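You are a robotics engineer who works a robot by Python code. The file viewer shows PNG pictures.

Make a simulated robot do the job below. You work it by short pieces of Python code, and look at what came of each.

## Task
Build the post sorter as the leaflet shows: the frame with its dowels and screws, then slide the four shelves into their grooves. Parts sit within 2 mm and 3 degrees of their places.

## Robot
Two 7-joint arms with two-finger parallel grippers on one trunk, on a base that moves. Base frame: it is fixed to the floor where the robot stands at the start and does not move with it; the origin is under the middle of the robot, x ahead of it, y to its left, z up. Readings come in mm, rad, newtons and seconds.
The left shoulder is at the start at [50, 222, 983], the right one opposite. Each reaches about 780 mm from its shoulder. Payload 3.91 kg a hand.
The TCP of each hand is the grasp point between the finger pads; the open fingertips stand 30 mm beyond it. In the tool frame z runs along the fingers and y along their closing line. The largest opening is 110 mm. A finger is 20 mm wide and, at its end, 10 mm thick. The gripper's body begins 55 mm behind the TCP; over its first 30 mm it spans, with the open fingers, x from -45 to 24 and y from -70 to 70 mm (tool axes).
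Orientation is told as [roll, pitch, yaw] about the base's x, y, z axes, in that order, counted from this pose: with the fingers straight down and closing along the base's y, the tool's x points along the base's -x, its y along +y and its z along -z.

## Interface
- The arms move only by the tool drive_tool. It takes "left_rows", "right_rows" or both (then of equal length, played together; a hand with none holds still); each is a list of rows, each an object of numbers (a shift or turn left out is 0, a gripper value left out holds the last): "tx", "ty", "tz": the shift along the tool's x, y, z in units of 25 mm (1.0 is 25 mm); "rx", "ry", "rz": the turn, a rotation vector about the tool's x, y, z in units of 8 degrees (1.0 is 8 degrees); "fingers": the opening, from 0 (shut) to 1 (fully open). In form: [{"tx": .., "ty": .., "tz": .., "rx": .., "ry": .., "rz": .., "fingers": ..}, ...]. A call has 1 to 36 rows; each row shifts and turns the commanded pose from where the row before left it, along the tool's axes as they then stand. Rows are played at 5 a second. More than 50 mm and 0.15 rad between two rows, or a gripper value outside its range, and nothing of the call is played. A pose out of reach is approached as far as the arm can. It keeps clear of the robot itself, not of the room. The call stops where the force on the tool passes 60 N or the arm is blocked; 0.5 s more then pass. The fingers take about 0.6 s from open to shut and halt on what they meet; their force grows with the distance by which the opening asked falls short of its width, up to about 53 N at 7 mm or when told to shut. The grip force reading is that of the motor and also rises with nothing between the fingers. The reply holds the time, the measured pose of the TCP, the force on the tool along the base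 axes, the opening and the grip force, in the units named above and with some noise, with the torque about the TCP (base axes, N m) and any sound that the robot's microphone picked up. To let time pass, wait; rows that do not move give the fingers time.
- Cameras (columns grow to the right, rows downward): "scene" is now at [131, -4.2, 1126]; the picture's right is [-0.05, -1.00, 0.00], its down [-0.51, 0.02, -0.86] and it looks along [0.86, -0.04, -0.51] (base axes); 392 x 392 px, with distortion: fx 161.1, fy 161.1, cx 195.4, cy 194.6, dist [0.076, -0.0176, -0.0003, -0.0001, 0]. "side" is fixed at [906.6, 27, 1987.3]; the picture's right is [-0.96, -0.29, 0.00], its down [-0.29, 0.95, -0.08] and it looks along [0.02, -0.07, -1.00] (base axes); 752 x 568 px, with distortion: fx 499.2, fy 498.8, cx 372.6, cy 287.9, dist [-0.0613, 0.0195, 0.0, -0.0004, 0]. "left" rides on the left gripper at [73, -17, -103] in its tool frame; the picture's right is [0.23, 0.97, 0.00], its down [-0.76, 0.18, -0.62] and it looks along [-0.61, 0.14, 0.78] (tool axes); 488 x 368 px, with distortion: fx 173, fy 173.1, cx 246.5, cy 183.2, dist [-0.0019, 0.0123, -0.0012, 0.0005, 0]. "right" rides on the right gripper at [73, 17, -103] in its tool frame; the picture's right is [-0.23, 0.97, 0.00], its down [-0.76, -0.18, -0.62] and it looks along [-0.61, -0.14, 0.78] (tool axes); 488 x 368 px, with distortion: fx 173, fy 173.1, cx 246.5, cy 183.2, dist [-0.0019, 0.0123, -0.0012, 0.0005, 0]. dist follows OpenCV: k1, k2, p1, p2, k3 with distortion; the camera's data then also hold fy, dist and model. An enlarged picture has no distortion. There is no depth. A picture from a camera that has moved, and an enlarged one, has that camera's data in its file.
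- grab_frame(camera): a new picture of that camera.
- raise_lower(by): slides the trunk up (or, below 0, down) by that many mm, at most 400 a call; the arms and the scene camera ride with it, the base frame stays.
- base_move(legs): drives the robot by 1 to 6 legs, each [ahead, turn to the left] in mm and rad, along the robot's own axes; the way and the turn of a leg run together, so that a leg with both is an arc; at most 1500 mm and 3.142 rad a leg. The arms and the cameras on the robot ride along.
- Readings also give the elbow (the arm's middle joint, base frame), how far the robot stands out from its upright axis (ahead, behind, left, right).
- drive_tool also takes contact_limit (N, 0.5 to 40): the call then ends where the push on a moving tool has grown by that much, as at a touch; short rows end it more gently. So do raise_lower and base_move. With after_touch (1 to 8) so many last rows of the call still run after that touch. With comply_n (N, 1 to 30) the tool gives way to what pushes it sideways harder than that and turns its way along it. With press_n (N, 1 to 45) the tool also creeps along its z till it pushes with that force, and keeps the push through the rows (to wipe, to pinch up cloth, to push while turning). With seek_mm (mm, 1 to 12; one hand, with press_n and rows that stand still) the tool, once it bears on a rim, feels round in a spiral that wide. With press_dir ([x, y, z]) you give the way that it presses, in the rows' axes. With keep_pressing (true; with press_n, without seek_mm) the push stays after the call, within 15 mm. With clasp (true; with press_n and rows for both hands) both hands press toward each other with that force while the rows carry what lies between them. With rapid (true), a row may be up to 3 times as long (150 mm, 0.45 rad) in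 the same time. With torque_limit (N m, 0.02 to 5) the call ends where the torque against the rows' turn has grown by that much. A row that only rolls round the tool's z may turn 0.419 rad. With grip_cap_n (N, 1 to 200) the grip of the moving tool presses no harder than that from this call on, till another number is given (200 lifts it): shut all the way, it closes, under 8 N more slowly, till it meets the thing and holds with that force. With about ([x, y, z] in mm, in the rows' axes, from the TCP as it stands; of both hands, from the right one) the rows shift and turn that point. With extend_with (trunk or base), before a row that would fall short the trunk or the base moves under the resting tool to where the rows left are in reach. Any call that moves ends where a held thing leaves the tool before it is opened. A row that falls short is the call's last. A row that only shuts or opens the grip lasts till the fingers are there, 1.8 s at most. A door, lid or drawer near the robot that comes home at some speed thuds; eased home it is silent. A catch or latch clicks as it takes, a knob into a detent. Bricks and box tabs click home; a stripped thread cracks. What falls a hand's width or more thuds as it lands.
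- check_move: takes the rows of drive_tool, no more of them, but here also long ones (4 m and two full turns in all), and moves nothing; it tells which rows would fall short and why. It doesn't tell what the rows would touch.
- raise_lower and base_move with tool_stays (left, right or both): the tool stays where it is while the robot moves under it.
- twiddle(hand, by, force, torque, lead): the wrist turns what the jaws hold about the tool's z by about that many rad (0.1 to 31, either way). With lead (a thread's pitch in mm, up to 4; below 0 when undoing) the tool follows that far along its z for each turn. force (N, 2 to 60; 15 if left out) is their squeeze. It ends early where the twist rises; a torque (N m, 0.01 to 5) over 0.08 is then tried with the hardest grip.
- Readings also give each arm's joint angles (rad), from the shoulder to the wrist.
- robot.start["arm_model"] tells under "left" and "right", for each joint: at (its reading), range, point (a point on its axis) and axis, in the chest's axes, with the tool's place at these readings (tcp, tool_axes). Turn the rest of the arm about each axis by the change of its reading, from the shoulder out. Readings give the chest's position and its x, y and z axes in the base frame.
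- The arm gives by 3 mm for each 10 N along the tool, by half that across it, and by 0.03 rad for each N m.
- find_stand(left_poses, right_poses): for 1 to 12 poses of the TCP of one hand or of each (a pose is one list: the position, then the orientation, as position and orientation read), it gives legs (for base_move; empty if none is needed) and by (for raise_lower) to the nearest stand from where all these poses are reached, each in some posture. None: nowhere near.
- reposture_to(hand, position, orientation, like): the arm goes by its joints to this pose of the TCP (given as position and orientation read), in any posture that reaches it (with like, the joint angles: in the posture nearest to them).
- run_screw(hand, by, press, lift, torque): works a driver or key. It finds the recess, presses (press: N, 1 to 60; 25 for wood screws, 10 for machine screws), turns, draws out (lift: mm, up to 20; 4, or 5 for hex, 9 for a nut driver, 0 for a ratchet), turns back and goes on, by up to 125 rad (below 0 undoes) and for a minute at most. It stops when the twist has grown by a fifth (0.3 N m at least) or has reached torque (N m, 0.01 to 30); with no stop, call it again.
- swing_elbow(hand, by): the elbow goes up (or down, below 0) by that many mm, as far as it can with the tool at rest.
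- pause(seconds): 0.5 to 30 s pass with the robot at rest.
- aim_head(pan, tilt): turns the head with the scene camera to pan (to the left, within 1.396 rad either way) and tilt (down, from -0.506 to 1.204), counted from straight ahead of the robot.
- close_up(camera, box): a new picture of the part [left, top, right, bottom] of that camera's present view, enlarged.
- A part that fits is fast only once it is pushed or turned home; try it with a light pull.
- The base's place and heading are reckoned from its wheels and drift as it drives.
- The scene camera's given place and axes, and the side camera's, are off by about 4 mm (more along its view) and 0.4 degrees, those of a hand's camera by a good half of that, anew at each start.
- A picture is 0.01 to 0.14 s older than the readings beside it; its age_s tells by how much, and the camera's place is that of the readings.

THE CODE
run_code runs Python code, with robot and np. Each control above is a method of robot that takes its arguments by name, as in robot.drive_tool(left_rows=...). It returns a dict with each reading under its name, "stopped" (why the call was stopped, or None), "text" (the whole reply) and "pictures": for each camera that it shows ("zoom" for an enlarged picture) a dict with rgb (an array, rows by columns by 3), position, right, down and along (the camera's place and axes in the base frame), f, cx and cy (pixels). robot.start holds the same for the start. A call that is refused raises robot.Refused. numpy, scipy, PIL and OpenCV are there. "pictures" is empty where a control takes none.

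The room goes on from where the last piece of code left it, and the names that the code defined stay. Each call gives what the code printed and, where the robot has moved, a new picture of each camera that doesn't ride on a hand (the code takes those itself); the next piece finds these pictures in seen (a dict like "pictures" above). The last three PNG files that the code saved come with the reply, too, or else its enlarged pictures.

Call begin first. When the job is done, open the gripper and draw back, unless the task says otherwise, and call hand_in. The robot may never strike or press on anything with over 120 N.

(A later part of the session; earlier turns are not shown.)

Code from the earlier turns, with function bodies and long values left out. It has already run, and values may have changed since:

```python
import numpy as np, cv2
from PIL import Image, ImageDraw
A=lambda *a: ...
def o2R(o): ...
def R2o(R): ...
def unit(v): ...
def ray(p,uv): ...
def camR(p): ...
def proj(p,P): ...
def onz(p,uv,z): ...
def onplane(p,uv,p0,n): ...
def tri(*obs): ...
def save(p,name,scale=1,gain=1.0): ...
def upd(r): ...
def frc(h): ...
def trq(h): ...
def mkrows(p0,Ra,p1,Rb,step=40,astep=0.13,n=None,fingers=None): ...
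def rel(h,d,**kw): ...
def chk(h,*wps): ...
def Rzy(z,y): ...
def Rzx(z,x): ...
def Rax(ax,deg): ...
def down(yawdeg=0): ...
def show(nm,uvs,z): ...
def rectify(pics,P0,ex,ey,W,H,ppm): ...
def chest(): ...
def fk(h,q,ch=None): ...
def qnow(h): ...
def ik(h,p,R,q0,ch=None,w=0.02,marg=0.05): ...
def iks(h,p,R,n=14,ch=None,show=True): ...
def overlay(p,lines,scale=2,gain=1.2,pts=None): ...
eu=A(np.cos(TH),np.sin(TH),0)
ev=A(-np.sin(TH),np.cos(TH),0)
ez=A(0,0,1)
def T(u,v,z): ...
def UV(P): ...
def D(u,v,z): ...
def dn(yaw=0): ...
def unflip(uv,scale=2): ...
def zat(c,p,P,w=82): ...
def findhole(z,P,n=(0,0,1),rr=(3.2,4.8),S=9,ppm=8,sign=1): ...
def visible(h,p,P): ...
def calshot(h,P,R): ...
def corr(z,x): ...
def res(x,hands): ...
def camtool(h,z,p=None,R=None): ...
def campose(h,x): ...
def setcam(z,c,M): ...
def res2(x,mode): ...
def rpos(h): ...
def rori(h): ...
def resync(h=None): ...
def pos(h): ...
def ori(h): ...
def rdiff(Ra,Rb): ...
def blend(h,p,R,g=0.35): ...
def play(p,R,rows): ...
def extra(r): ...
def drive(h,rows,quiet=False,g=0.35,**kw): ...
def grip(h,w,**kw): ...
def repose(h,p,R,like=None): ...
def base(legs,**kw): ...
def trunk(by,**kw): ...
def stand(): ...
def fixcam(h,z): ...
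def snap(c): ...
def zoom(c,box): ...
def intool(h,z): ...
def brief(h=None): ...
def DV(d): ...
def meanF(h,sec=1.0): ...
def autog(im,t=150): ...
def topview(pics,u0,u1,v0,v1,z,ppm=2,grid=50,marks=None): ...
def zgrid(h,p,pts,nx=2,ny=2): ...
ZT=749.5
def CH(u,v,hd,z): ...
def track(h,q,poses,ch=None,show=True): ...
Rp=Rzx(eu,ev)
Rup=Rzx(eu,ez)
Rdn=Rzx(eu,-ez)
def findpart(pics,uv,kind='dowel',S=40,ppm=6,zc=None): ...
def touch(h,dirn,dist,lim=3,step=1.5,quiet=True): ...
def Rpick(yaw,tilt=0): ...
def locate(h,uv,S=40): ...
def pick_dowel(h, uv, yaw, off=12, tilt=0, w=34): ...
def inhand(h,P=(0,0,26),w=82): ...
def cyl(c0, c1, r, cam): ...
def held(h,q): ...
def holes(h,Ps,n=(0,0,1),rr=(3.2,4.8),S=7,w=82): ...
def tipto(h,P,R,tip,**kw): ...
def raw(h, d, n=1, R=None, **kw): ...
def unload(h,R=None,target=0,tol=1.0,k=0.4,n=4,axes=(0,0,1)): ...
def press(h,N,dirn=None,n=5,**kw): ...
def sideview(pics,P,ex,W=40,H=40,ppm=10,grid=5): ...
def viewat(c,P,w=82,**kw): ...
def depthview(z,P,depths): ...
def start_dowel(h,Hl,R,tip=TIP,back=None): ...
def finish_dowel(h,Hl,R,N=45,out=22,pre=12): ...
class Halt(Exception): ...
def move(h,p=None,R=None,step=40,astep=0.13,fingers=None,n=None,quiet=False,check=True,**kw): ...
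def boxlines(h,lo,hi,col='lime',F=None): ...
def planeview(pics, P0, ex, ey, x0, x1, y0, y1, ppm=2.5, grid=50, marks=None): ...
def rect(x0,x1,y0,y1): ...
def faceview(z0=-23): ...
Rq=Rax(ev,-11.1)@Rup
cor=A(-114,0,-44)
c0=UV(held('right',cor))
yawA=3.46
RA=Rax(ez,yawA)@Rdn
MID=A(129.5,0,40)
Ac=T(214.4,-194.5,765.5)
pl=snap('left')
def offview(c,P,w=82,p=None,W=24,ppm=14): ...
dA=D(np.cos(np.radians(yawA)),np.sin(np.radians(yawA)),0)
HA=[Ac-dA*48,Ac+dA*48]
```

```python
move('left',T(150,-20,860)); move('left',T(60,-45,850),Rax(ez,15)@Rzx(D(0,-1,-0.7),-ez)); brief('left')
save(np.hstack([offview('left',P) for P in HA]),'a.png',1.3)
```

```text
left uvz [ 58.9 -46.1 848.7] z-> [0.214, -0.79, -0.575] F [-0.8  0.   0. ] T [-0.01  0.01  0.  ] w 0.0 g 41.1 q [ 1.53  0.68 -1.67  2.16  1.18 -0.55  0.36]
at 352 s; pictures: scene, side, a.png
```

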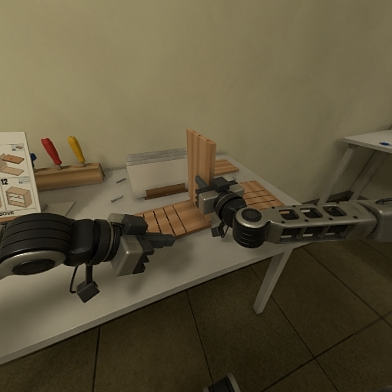

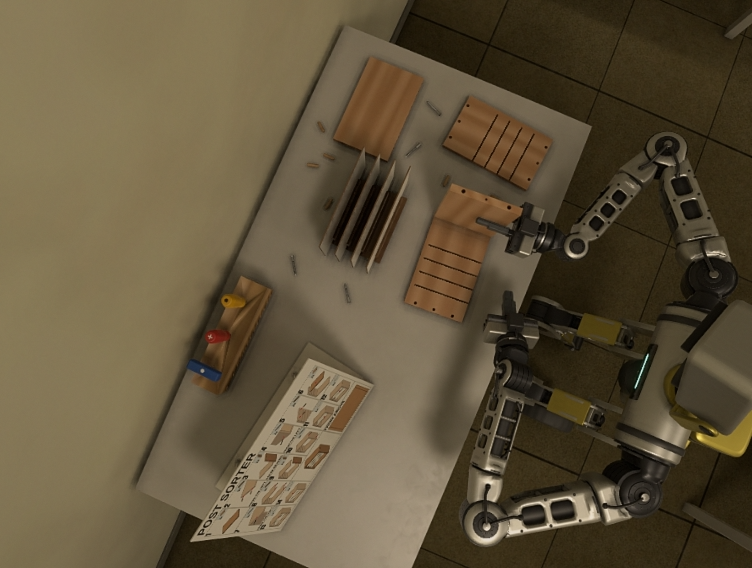

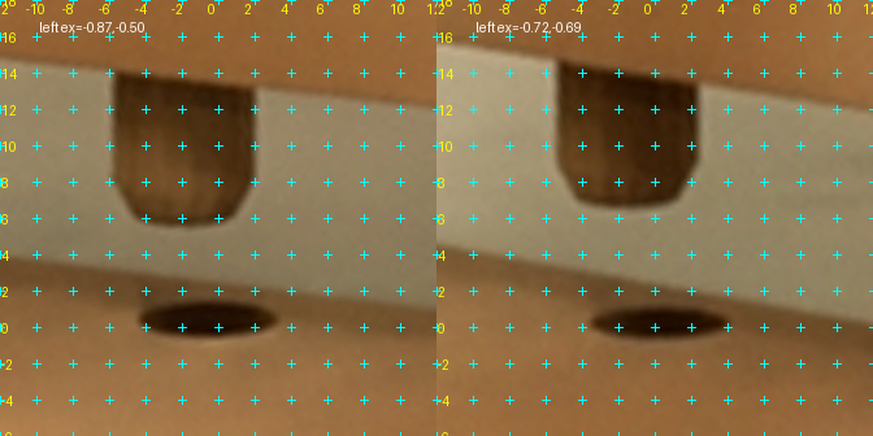

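```python
raw('right',D(0.7,-3.5,-3.5),2,RA)
save(np.hstack([offview('left',P) for P in HA]),'a.png',1.3)
```

```text
at 353 s; pictures: scene, side, a.png
```

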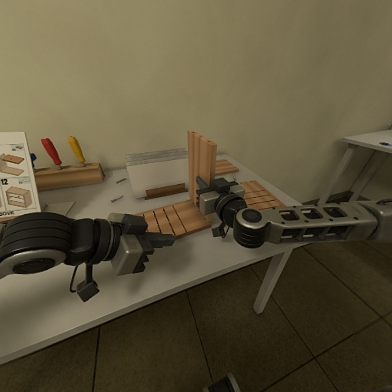

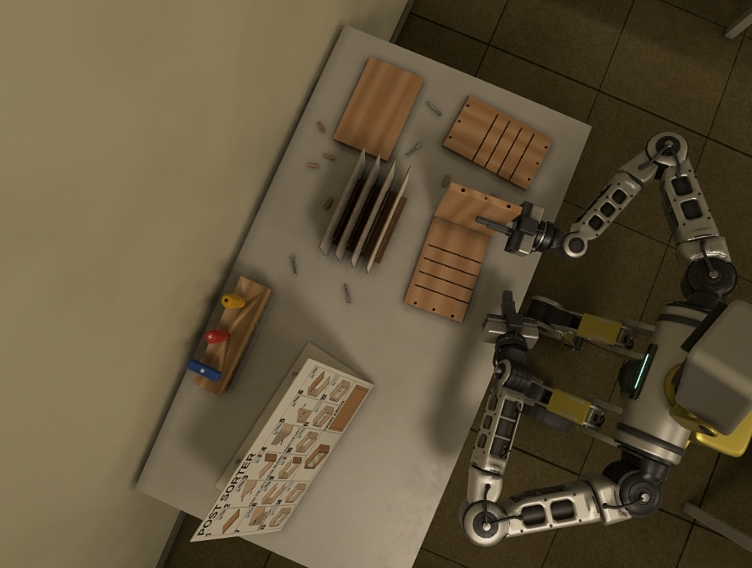

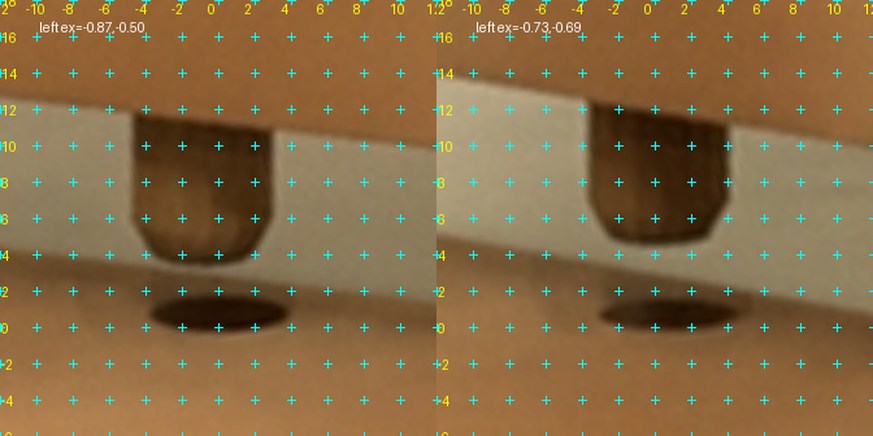

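```python
raw('right',D(-0.4,-0.5,-1),2,RA)
raw('right',D(0,0,-10),10,RA,contact_limit=6); print(meanF('right'),DV(trq('right')))
save(np.hstack([offview('left',P) for P in HA]),'a.png',1.3)
```

```text
> stopped in row 3 (right hand): the force on the tool changed by as much as was asked; the commanded pose now lies on the row's line, as far along as the tool got []
[-0.22  0.11  0.36] [ 0.03 -0.01 -0.02]
at 356 s; pictures: scene, side, a.png
```

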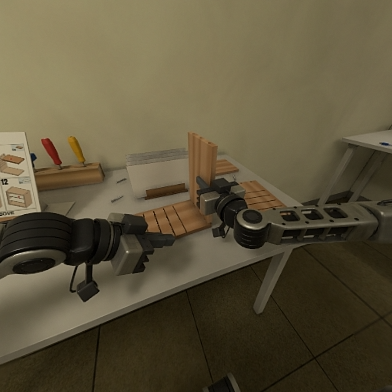

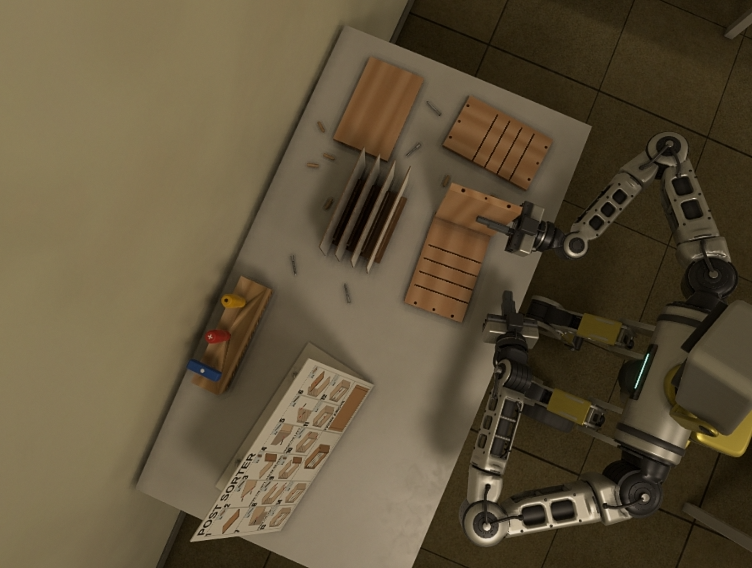

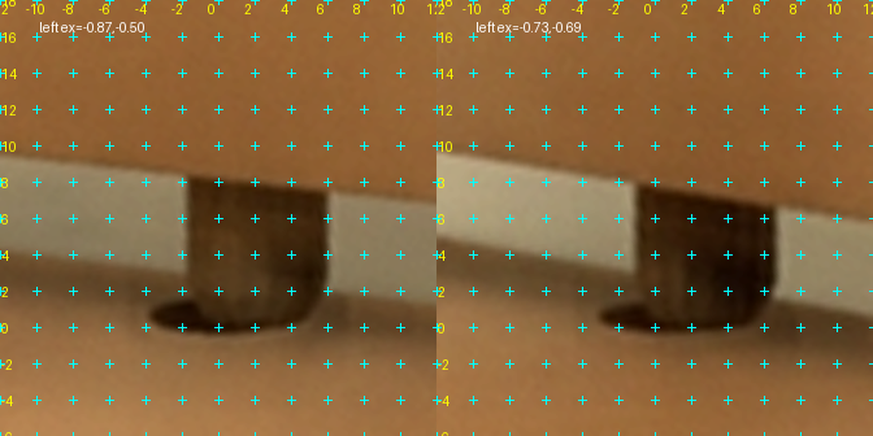

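```python
pl=snap('left')
def tmpl():
    z=zat('left',pl,HA[0]+ez*5); z=setcam(z,np.array(pl['position']),camR(pl)); d=HA[0]-np.array(z['position']); ex=unit(np.cross(d,ez))
    im=rectify([z],HA[0]-ex*12+ez*18,ex,-ez,24,24,14).astype(float)
    s_=(im[...,0]-im[...,2])/(im.sum(2)+10); row=s_[int((18-6.5)*14):int((18-5.5)*14)].mean(0); m=np.nonzero(row>(row.min()+np.percentile(row,85))/2)[0]
    col=s_[:,int(m.mean())]; 
    return round((m.min()+m.max())/2/14-12,2), round(np.ptp(m)/14,1)
print('start',tmpl(),UV(rpos('right')))
for d,kw in [((0,0,2.5),{}),((0,0,0),{}),((0,1,0),{}),((0,0,0),{}),((0,1,0),{}),((0,0,0),{}),((0,0,-0.5),dict(contact_limit=6)),((0,0,0.5),{})]:
    raw('right',D(*d),2,RA,**kw); a=tmpl(); upd(robot.pause(seconds=1)); print(d,kw,a,tmpl(),UV(rpos('right')),DV(rori('right')[:,0]).round(4).tolist())
save(np.hstack([offview('left',P) for P in HA]),'a.png',1.3)
```

```text
start (np.float64(2.11), np.float64(7.4)) [ 174.56 -200.15  898.7 ]
(0, 0, 2.5) {} (np.float64(2.64), np.float64(7.4)) (np.float64(3.07), np.float64(7.6)) [ 174.94 -201.71  899.6 ] [0.0033, 0.0048, -1.0]
(0, 0, 0) {} (np.float64(3.04), np.float64(7.5)) (np.float64(3.04), np.float64(7.5)) [ 174.93 -201.62  899.6 ] [0.0032, 0.0049, -1.0]
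(0, 1, 0) {} (np.float64(2.75), np.float64(7.5)) (np.float64(2.82), np.float64(7.5)) [ 175.01 -199.69  900.5 ] [0.0036, 0.0057, -1.0]
(0, 0, 0) {} (np.float64(2.82), np.float64(7.5)) (np.float64(2.82), np.float64(7.5)) [ 175.01 -199.69  900.5 ] [0.0032, 0.0049, -1.0]
(0, 1, 0) {} (np.float64(2.0), np.float64(7.6)) (np.float64(1.93), np.float64(7.6)) [ 174.82 -198.    901.1 ] [0.0037, 0.0057, -1.0]
(0, 0, 0) {} (np.float64(1.96), np.float64(7.6)) (np.float64(1.93), np.float64(7.6)) [ 174.83 -198.1   901.  ] [0.0037, 0.0057, -1.0]
(0, 0, -0.5) {'contact_limit': 6} (np.float64(1.93), np.float64(7.6)) (np.float64(1.93), np.float64(7.6)) [ 174.83 -198.1   901.  ] [0.0037, 0.0057, -1.0]
(0, 0, 0.5) {} (np.float64(2.36), np.float64(7.6)) (np.float64(2.5), np.float64(7.6)) [ 173.48 -198.56  900.7 ] [0.0025, 0.0041, -1.0]
at 368 s; pictures: scene, side, a.png
```

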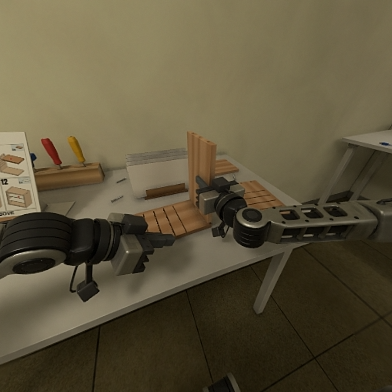

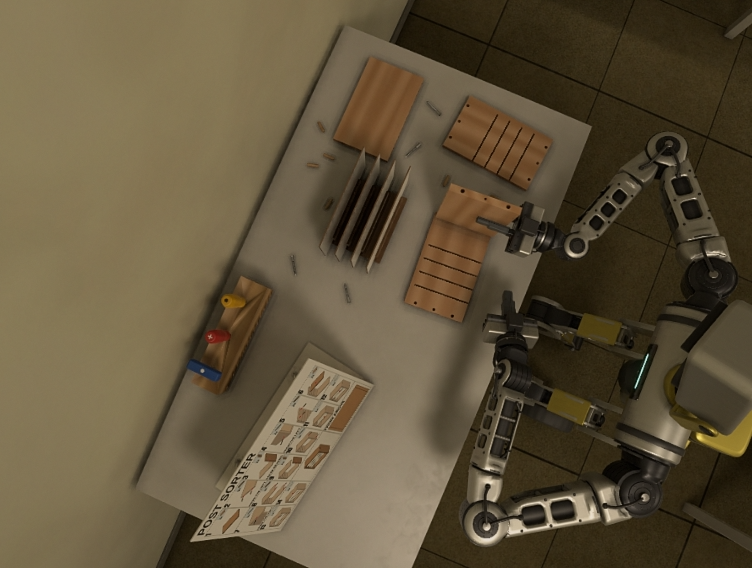

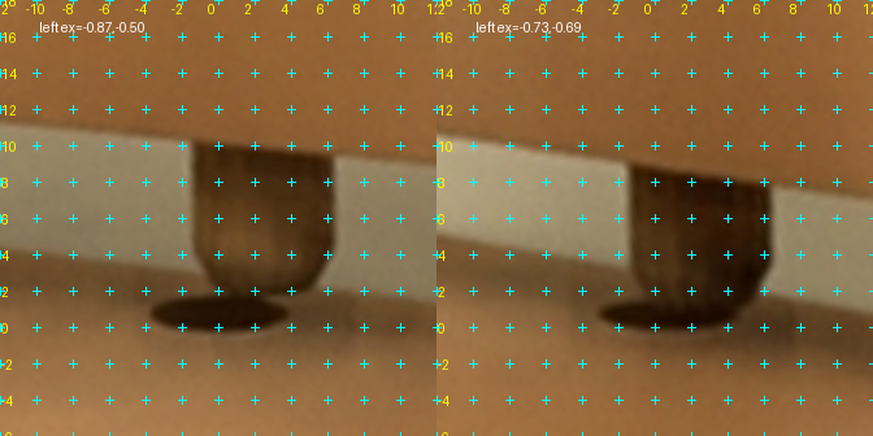

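```python
raw('right',D(0,0,3),2,RA)
move('left',T(150,0,880)); move('left',T(200,-20,870),Rzx(D(0,-1,-0.45),-ez)); grip('left',110)
pl=snap('left'); zs=zgrid('left',pl,held('right',[(x,8,z) for x in(-130,140) for z in (-60,130)]),2,2); R=ori('right')
planeview([pl]+zs,held('right',(0,8,0)),-R[:,2],-R[:,0],-140,90,-145,130,ppm=3.4,marks=[rect(-115,35,-120,120)]).save('a.png')
save(np.hstack([offview('left',P) for P in HA]),'b.png',1.3); brief('right')
```

```text
right uvz [ 174.9 -197.8  902.7] z-> [0.998, 0.059, 0.004] F [ 0.2 -0.5 -4.2] T [-0.    0.13 -0.02] w 14.7 g 52.7 q [ 1.12  1.06 -1.46  2.31  2.75  1.19 -1.49]
at 372 s; pictures: scene, side, a.png, b.png
```

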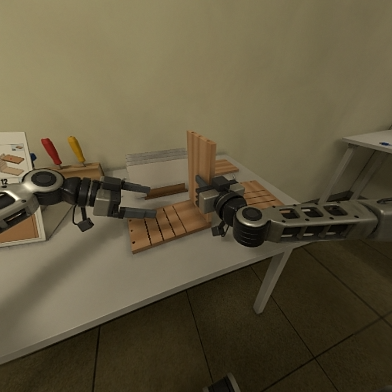

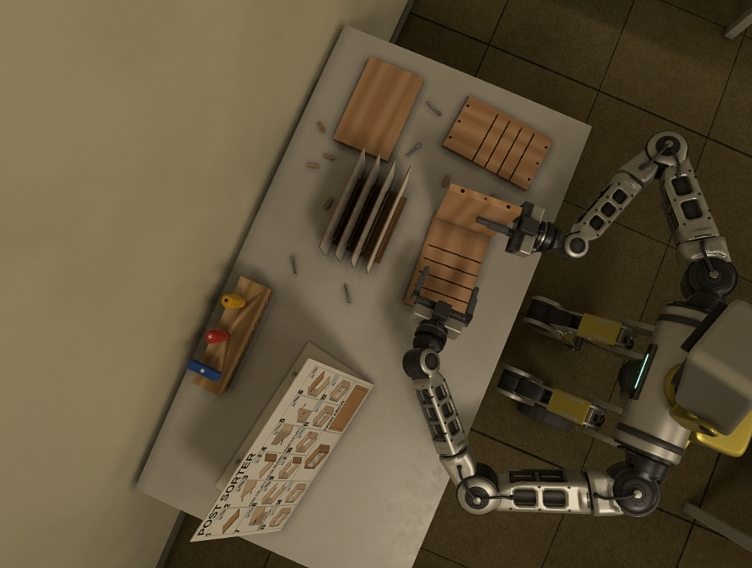

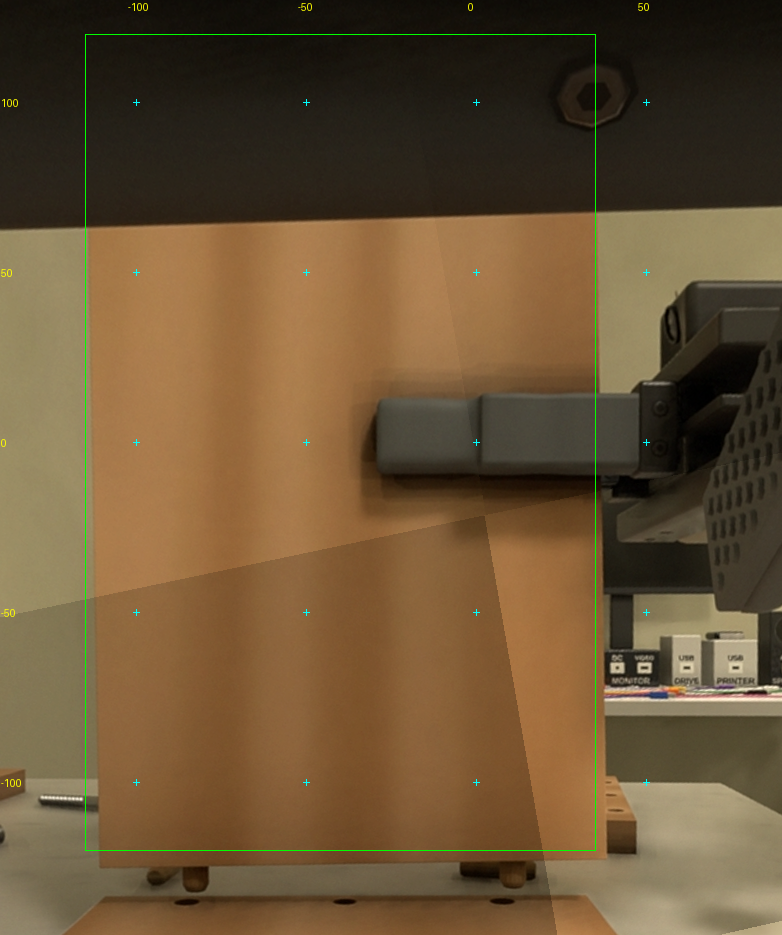

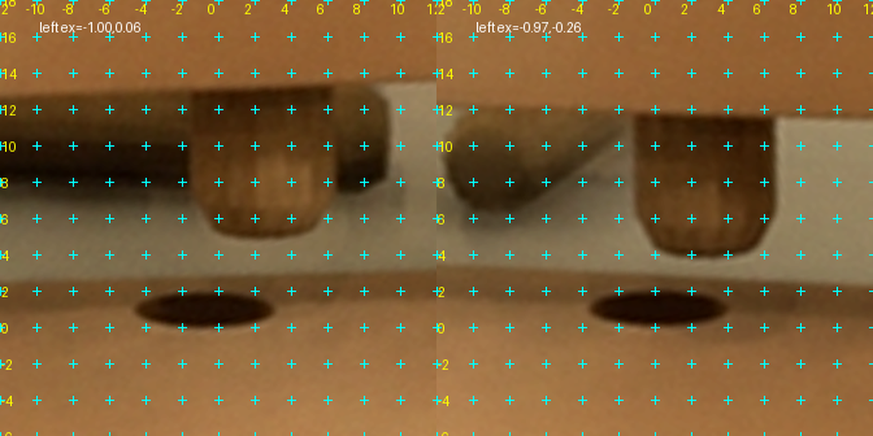

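```python
def rawrt(h,d,w,R=None,n=2,**kw):
    # world shift d (mm) and world turn w (rad) of the commanded pose about the TCP
    R=rori(h) if R is None else R; t=R.T@np.array(d,float)/25/n; a=R.T@np.array(w,float)/np.radians(8)/n
    r=upd(robot.drive_tool(**{h+'_rows':[dict(tx=float(t[0]),ty=float(t[1]),tz=float(t[2]),rx=float(a[0]),ry=float(a[1]),rz=float(a[2]))]*n},**kw)); resync(h)
    if r['stopped'] or extra(r): print('  >',r['stopped'],extra(r))
    return r
rawrt('right',D(1.6,-1.7,-1.5),-ev*0.012); upd(robot.pause(seconds=0.7))
a=np.hstack([offview('left',P) for P in HA])
grip('left',0); move('left',T(120,-20,870)); move('left',T(60,-45,850),Rax(ez,15)@Rzx(D(0,-1,-0.7),-ez)); upd(robot.pause(seconds=0.5))
b=np.hstack([offview('left',P) for P in HA]); save(np.vstack([a,b]),'a.png',1.2)
```

```text
at 377 s; pictures: scene, side, a.png
```

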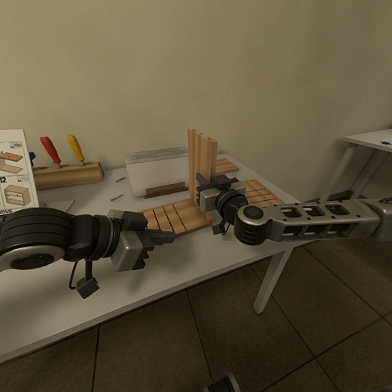

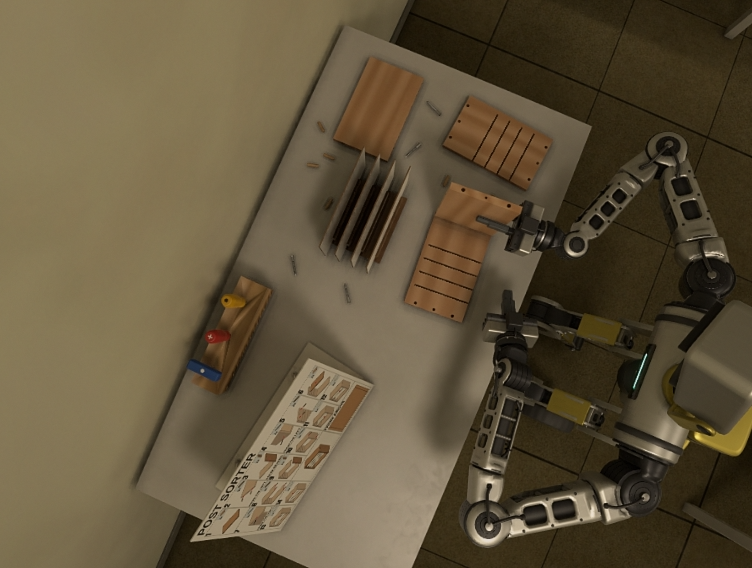

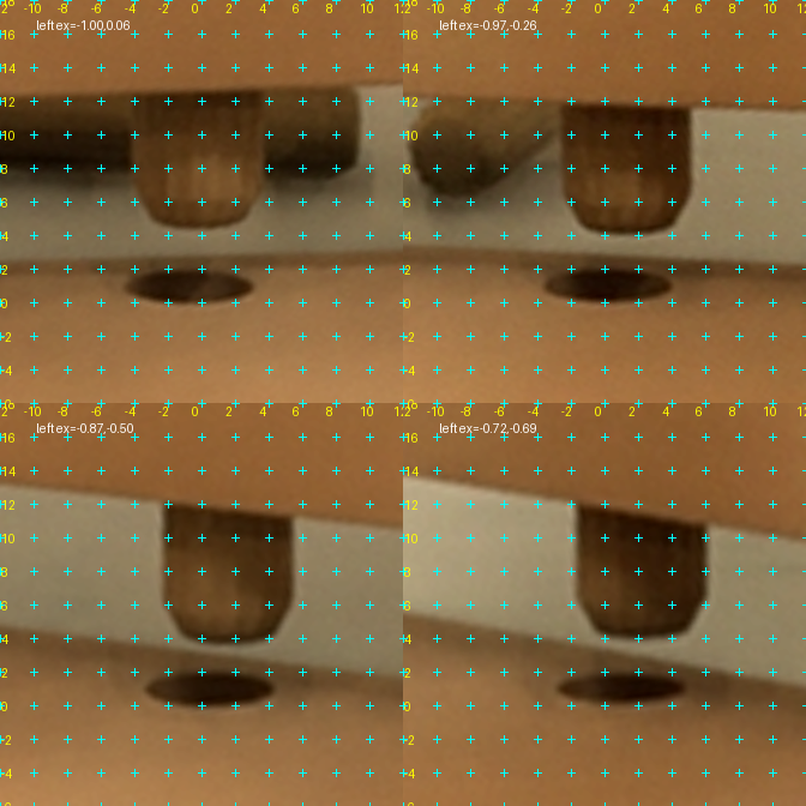

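```python
raw('right',D(0.6,1.0,-1.5),3,RA); upd(robot.pause(seconds=0.5)); a=np.hstack([offview('left',P) for P in HA])
raw('right',D(0,0,-3),6,RA); print(meanF('right'),DV(trq('right'))); b=np.hstack([offview('left',P) for P in HA]); save(np.vstack([a,b]),'a.png',1.0)
```

```text
[-0.11  0.19 -3.67] [ 0.    0.14 -0.01]
at 381 s; pictures: scene, side, a.png
```

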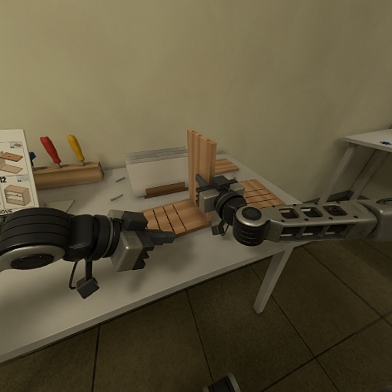

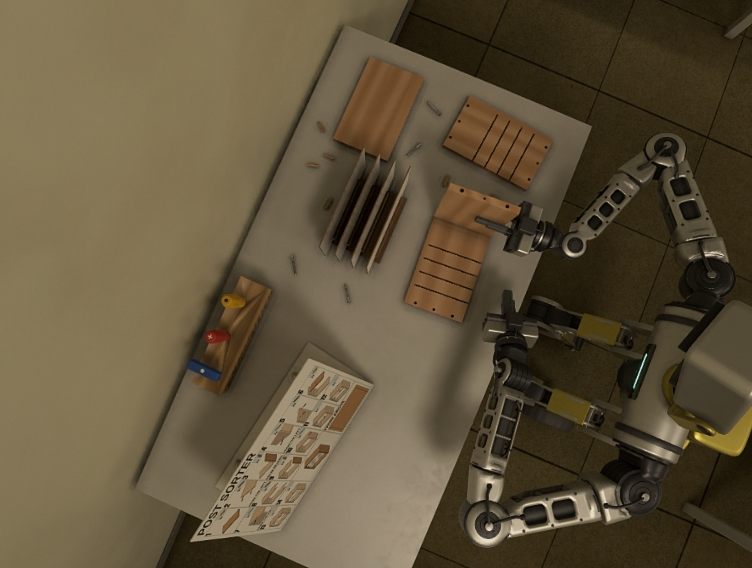

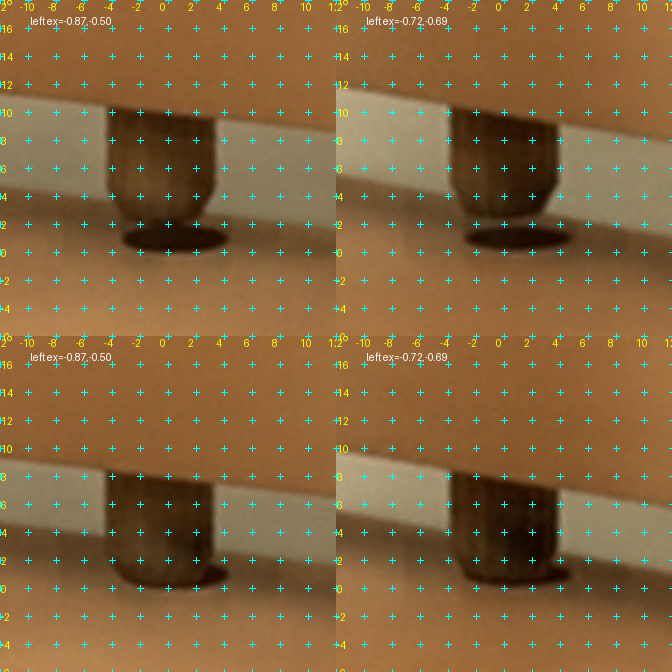

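```python
raw('right',D(-0.3,-0.3,-2),4,RA); print(meanF('right',0.5),DV(trq('right'))); a=np.hstack([offview('left',P) for P in HA])
raw('right',D(0,0,-3),6,RA); print(meanF('right',0.5),DV(trq('right'))); b=np.hstack([offview('left',P) for P in HA]); save(np.vstack([a,b]),'a.png',1.0)
```

```text
[-0.01 -0.04 -3.  ] [-0.03  0.12  0.  ]
[-1.13  0.33  3.54] [ 0.01  0.1  -0.02]
at 384 s; pictures: scene, side, a.png
```

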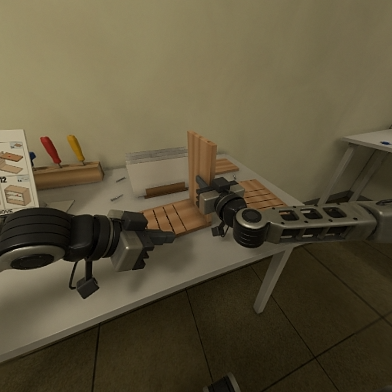

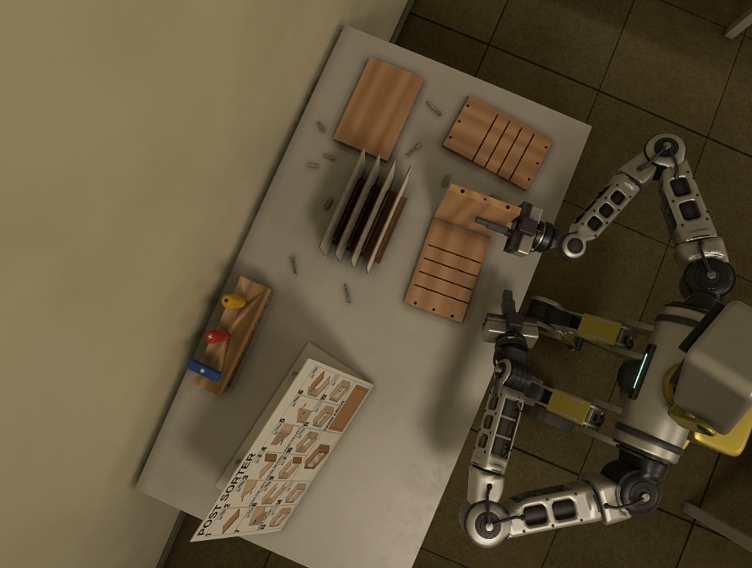

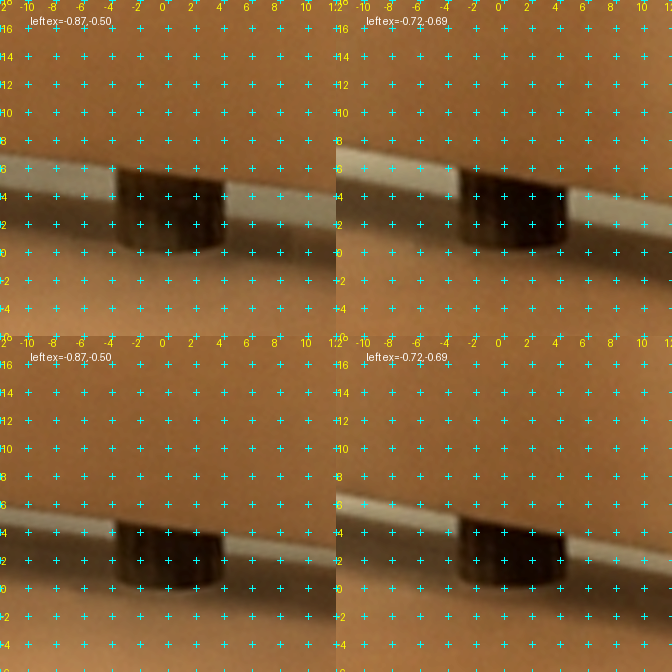

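```python
Rg=Rzx(D(0.3,-0.95,0),-ez); SIDE2=A(10,0,21)
move('left',T(100,30,920)); move('left',T(150,-20,1040),Rg)
top=held('right',(-120,0,40))+eu*2; print(UV(top))
tipto('left',top+ez*12,Rg,SIDE2); print(touch('left',-ez,20,lim=3)); z0=held('left',SIDE2)[2]; print(UV(held('left',SIDE2)))
unload('right',RA); grip('right',18); brief('right')
press('left',25,[1,0,0],n=10); print(z0-held('left',SIDE2)[2])
press('left',45,[1,0,0],n=15); print(z0-held('left',SIDE2)[2]); brief()
sc=snap('scene'); save(zat('scene',sc,Ac,90),'a.png',1.6,1.3)
```

```text
[ 215.22 -197.89 1016.02]
False
[ 215.46 -198.45 1008.81]
right uvz [ 176.4 -200.2  893.6] z-> [0.998, 0.058, 0.019] F [0.8 0.1 0.8] T [-0.04 -0.03  0.02] w 17.7 g 0.0 q [ 1.1   1.06 -1.48  2.29  2.7   1.17 -1.46]
press [ 208.6 -177.4 1014.1] F [ 0.9 -0.1 19.4] None []
3.970265943599429
press [ 208.9 -178.8 1012.6] F [ 4.6 -1.2 42.2] None []
4.812374365358664
left uvz [ 208.9 -178.8 1012.6] z-> [0.308, -0.949, 0.065] F [ 4.4 -0.8 44.8] T [-0.56 -0.15  0.03] w 0.0 g 40.7 q [ 1.39  0.19 -1.31  1.4   1.94 -0.15 -0.59]
right uvz [ 174.5 -199.1  895.5] z-> [0.998, 0.058, 0.02] F [ 0.1 -0.2 -1. ] T [0.02 0.02 0.  ] w 17.7 g 0.1 q [ 1.1   1.06 -1.48  2.29  2.7   1.17 -1.46]
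at 398 s; pictures: scene, side, a.png
```

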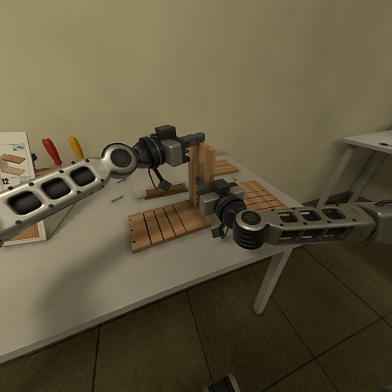

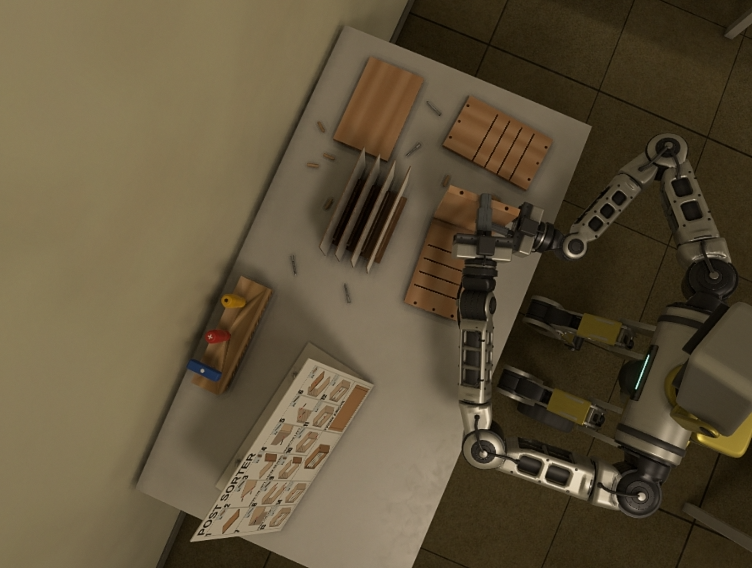

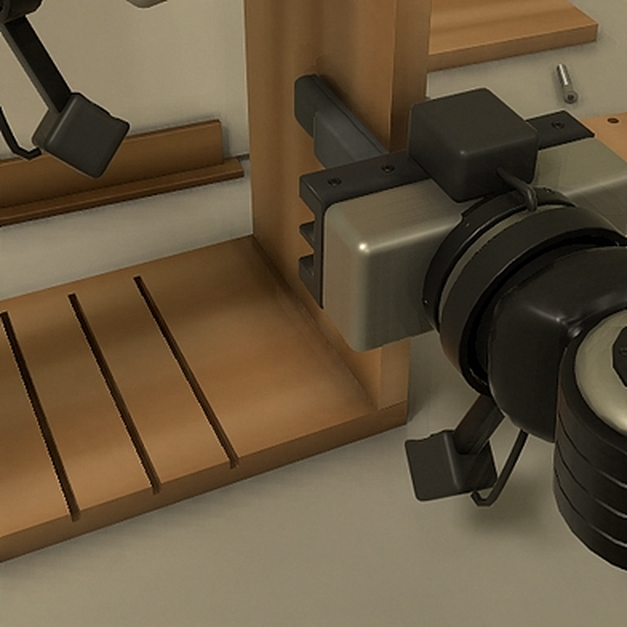

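```python
raw('left',ez*50,5,Rg); resync('left'); move('left',T(150,0,1030),Rg)
grip('right',50); resync('right'); move('right',T(95,-203,900),RA,step=15); brief('right')
move('left',T(200,-20,870),Rzx(D(0,-1,-0.6),-ez))
pl=snap('left'); P0=Ac+np.cross(ez,dA)*5; zs=zgrid('left',pl,[P0+dA*a+ez*b for a in(-85,85) for b in(-10,20)],2,1)
planeview([pl]+zs,P0,-dA,ez,-90,90,-20,25,ppm=5,grid=10).save('a.png')
```

```text
Traceback (most recent call last):
  File "code61", line 3, in <module>
    grip('right',50); resync('right'); move('right',T(95,-203,900),RA,step=15); brief('right')
                                       ~~~~^^^^^^^^^^^^^^^^^^^^^^^^^^^^^^^^^^^
  File "code47", line 11, in move
    if 'every row is in reach' not in t: raise Halt(h+' '+str(UV(p).round())+' '+t)
                                         ^^^^^^^^^^^^^^^^^^^^^^^^^^^^^^^^^^^^^^^^^^
Halt: right [  95. -203.  900.] right hand would fall short: row 3 (row 3: joint 4 at its end (1 is at the shoulder); short by 17.0 mm and 0.0 rad; the last pose is in reach with the trunk moved by 50.0 mm; with extend_with the robot looks for a place from which the rows are in reach)
at 402 s; pictures: scene, side
```

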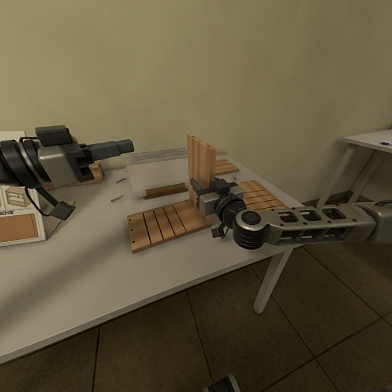

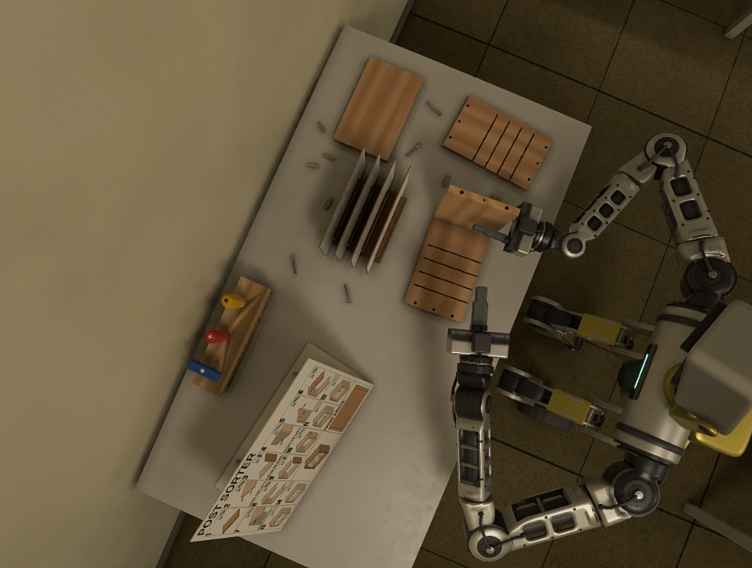

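```python
trunk(150,tool_stays='right'); stand(); brief()
move('right',T(90,-204,900),RA,step=15); brief('right')
move('left',T(150,30,1000),Rzx(D(0,-1,-0.6),-ez)); move('left',T(200,-20,870),Rzx(D(0,-1,-0.6),-ez))
pl=snap('left'); P0=Ac+np.cross(ez,dA)*5; zs=zgrid('left',pl,[P0+dA*a+ez*b for a in(-85,85) for b in(-10,20)],2,1)
planeview([pl]+zs,P0,-dA,ez,-90,90,-20,25,ppm=5,grid=10).save('a.png')
```

```text
stand uv [-320.   -2. 1146.] heading -0.4
left uvz [ 150.    -0.4 1176.6] z-> [0.302, -0.953, 0.005] F [-1.3 -0.3 -0.2] T [-0.01  0.01  0.01] w 0.0 g 40.9 q [ 1.35  0.81 -1.19  1.94  2.08 -0.3  -0.56]
right uvz [ 176.8 -199.7  894.5] z-> [0.998, 0.06, 0.016] F [0.2 0.7 0.5] T [-0.02  0.01  0.02] w 49.6 g 0.0 q [ 0.83  0.91 -1.62  1.94  2.25  1.17 -1.13]
right uvz [  90.  -203.6  900.5] z-> [0.998, 0.064, -0.004] F [0.2 0.4 0.1] T [ 0.01  0.04 -0.02] w 49.6 g 0.1 q [ 0.7   1.04 -1.67  2.21  2.14  1.31 -1.2 ]
at 410 s; pictures: scene, side, a.png
```

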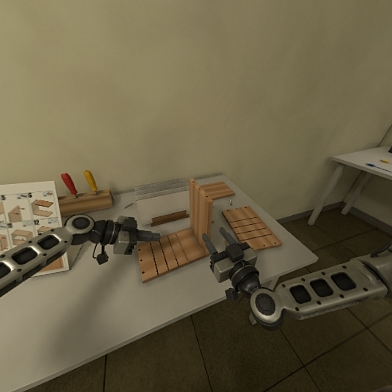

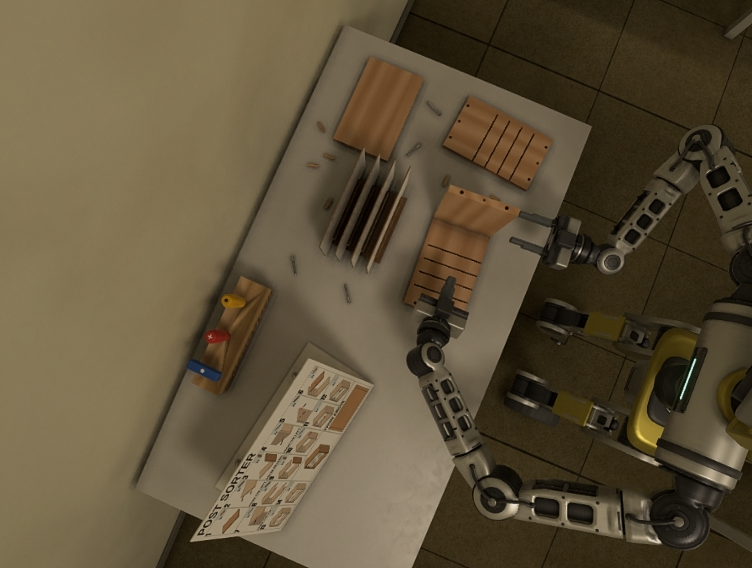

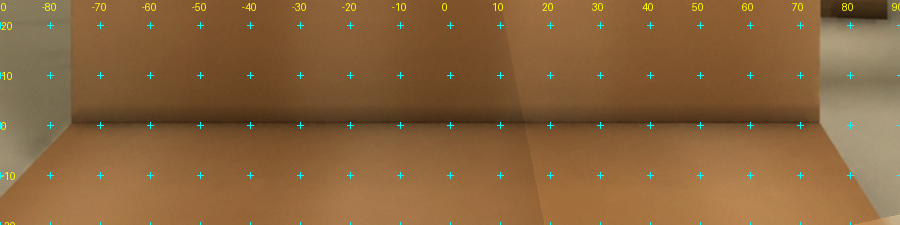

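```python
move('left',T(200,100,930),Rzx(D(0.5,-0.6,-0.8),-ez)); grip('left',110)
Rl=Rzx(D(0.55,-0.55,-0.62),-ez); move('left',T(370,110,830),Rl); brief('left')
pl=snap('left'); z=zat('left',pl,T(410,76,754)); save(z['rgb'][::-1,::-1],'a.png',1.5,1.6)
topview([pl,z],370,450,30,120,754.5,8,10).save('b.png')
sd=snap('side'); z=zoom('side',[490,270,752,520]); c,C=chest()
L=[]
for y in(-200,-100,0,100,200): L.append(([A(c[0],c[1],0)+C@A(x,y,735) for x in np.linspace(-200,200,9)],'red',str(y)))
for x in(-200,-100,0,100,200): L.append(([A(c[0],c[1],0)+C@A(x,y,735) for y in np.linspace(-250,250,9)],'cyan',str(x)))
overlay(z,L,scale=1.2,gain=1.6).save('c.png')
```

```text
left uvz [367.6 109.2 827.5] z-> [0.553, -0.558, -0.618] F [ 0.8  0.2 -0.1] T [-0.02 -0.01 -0.01] w 109.6 g 0.0 q [ 1.12  0.29 -1.29  0.62  1.91 -0.57 -0.92]
at 414 s; pictures: scene, side, a.png, b.png, c.png
```

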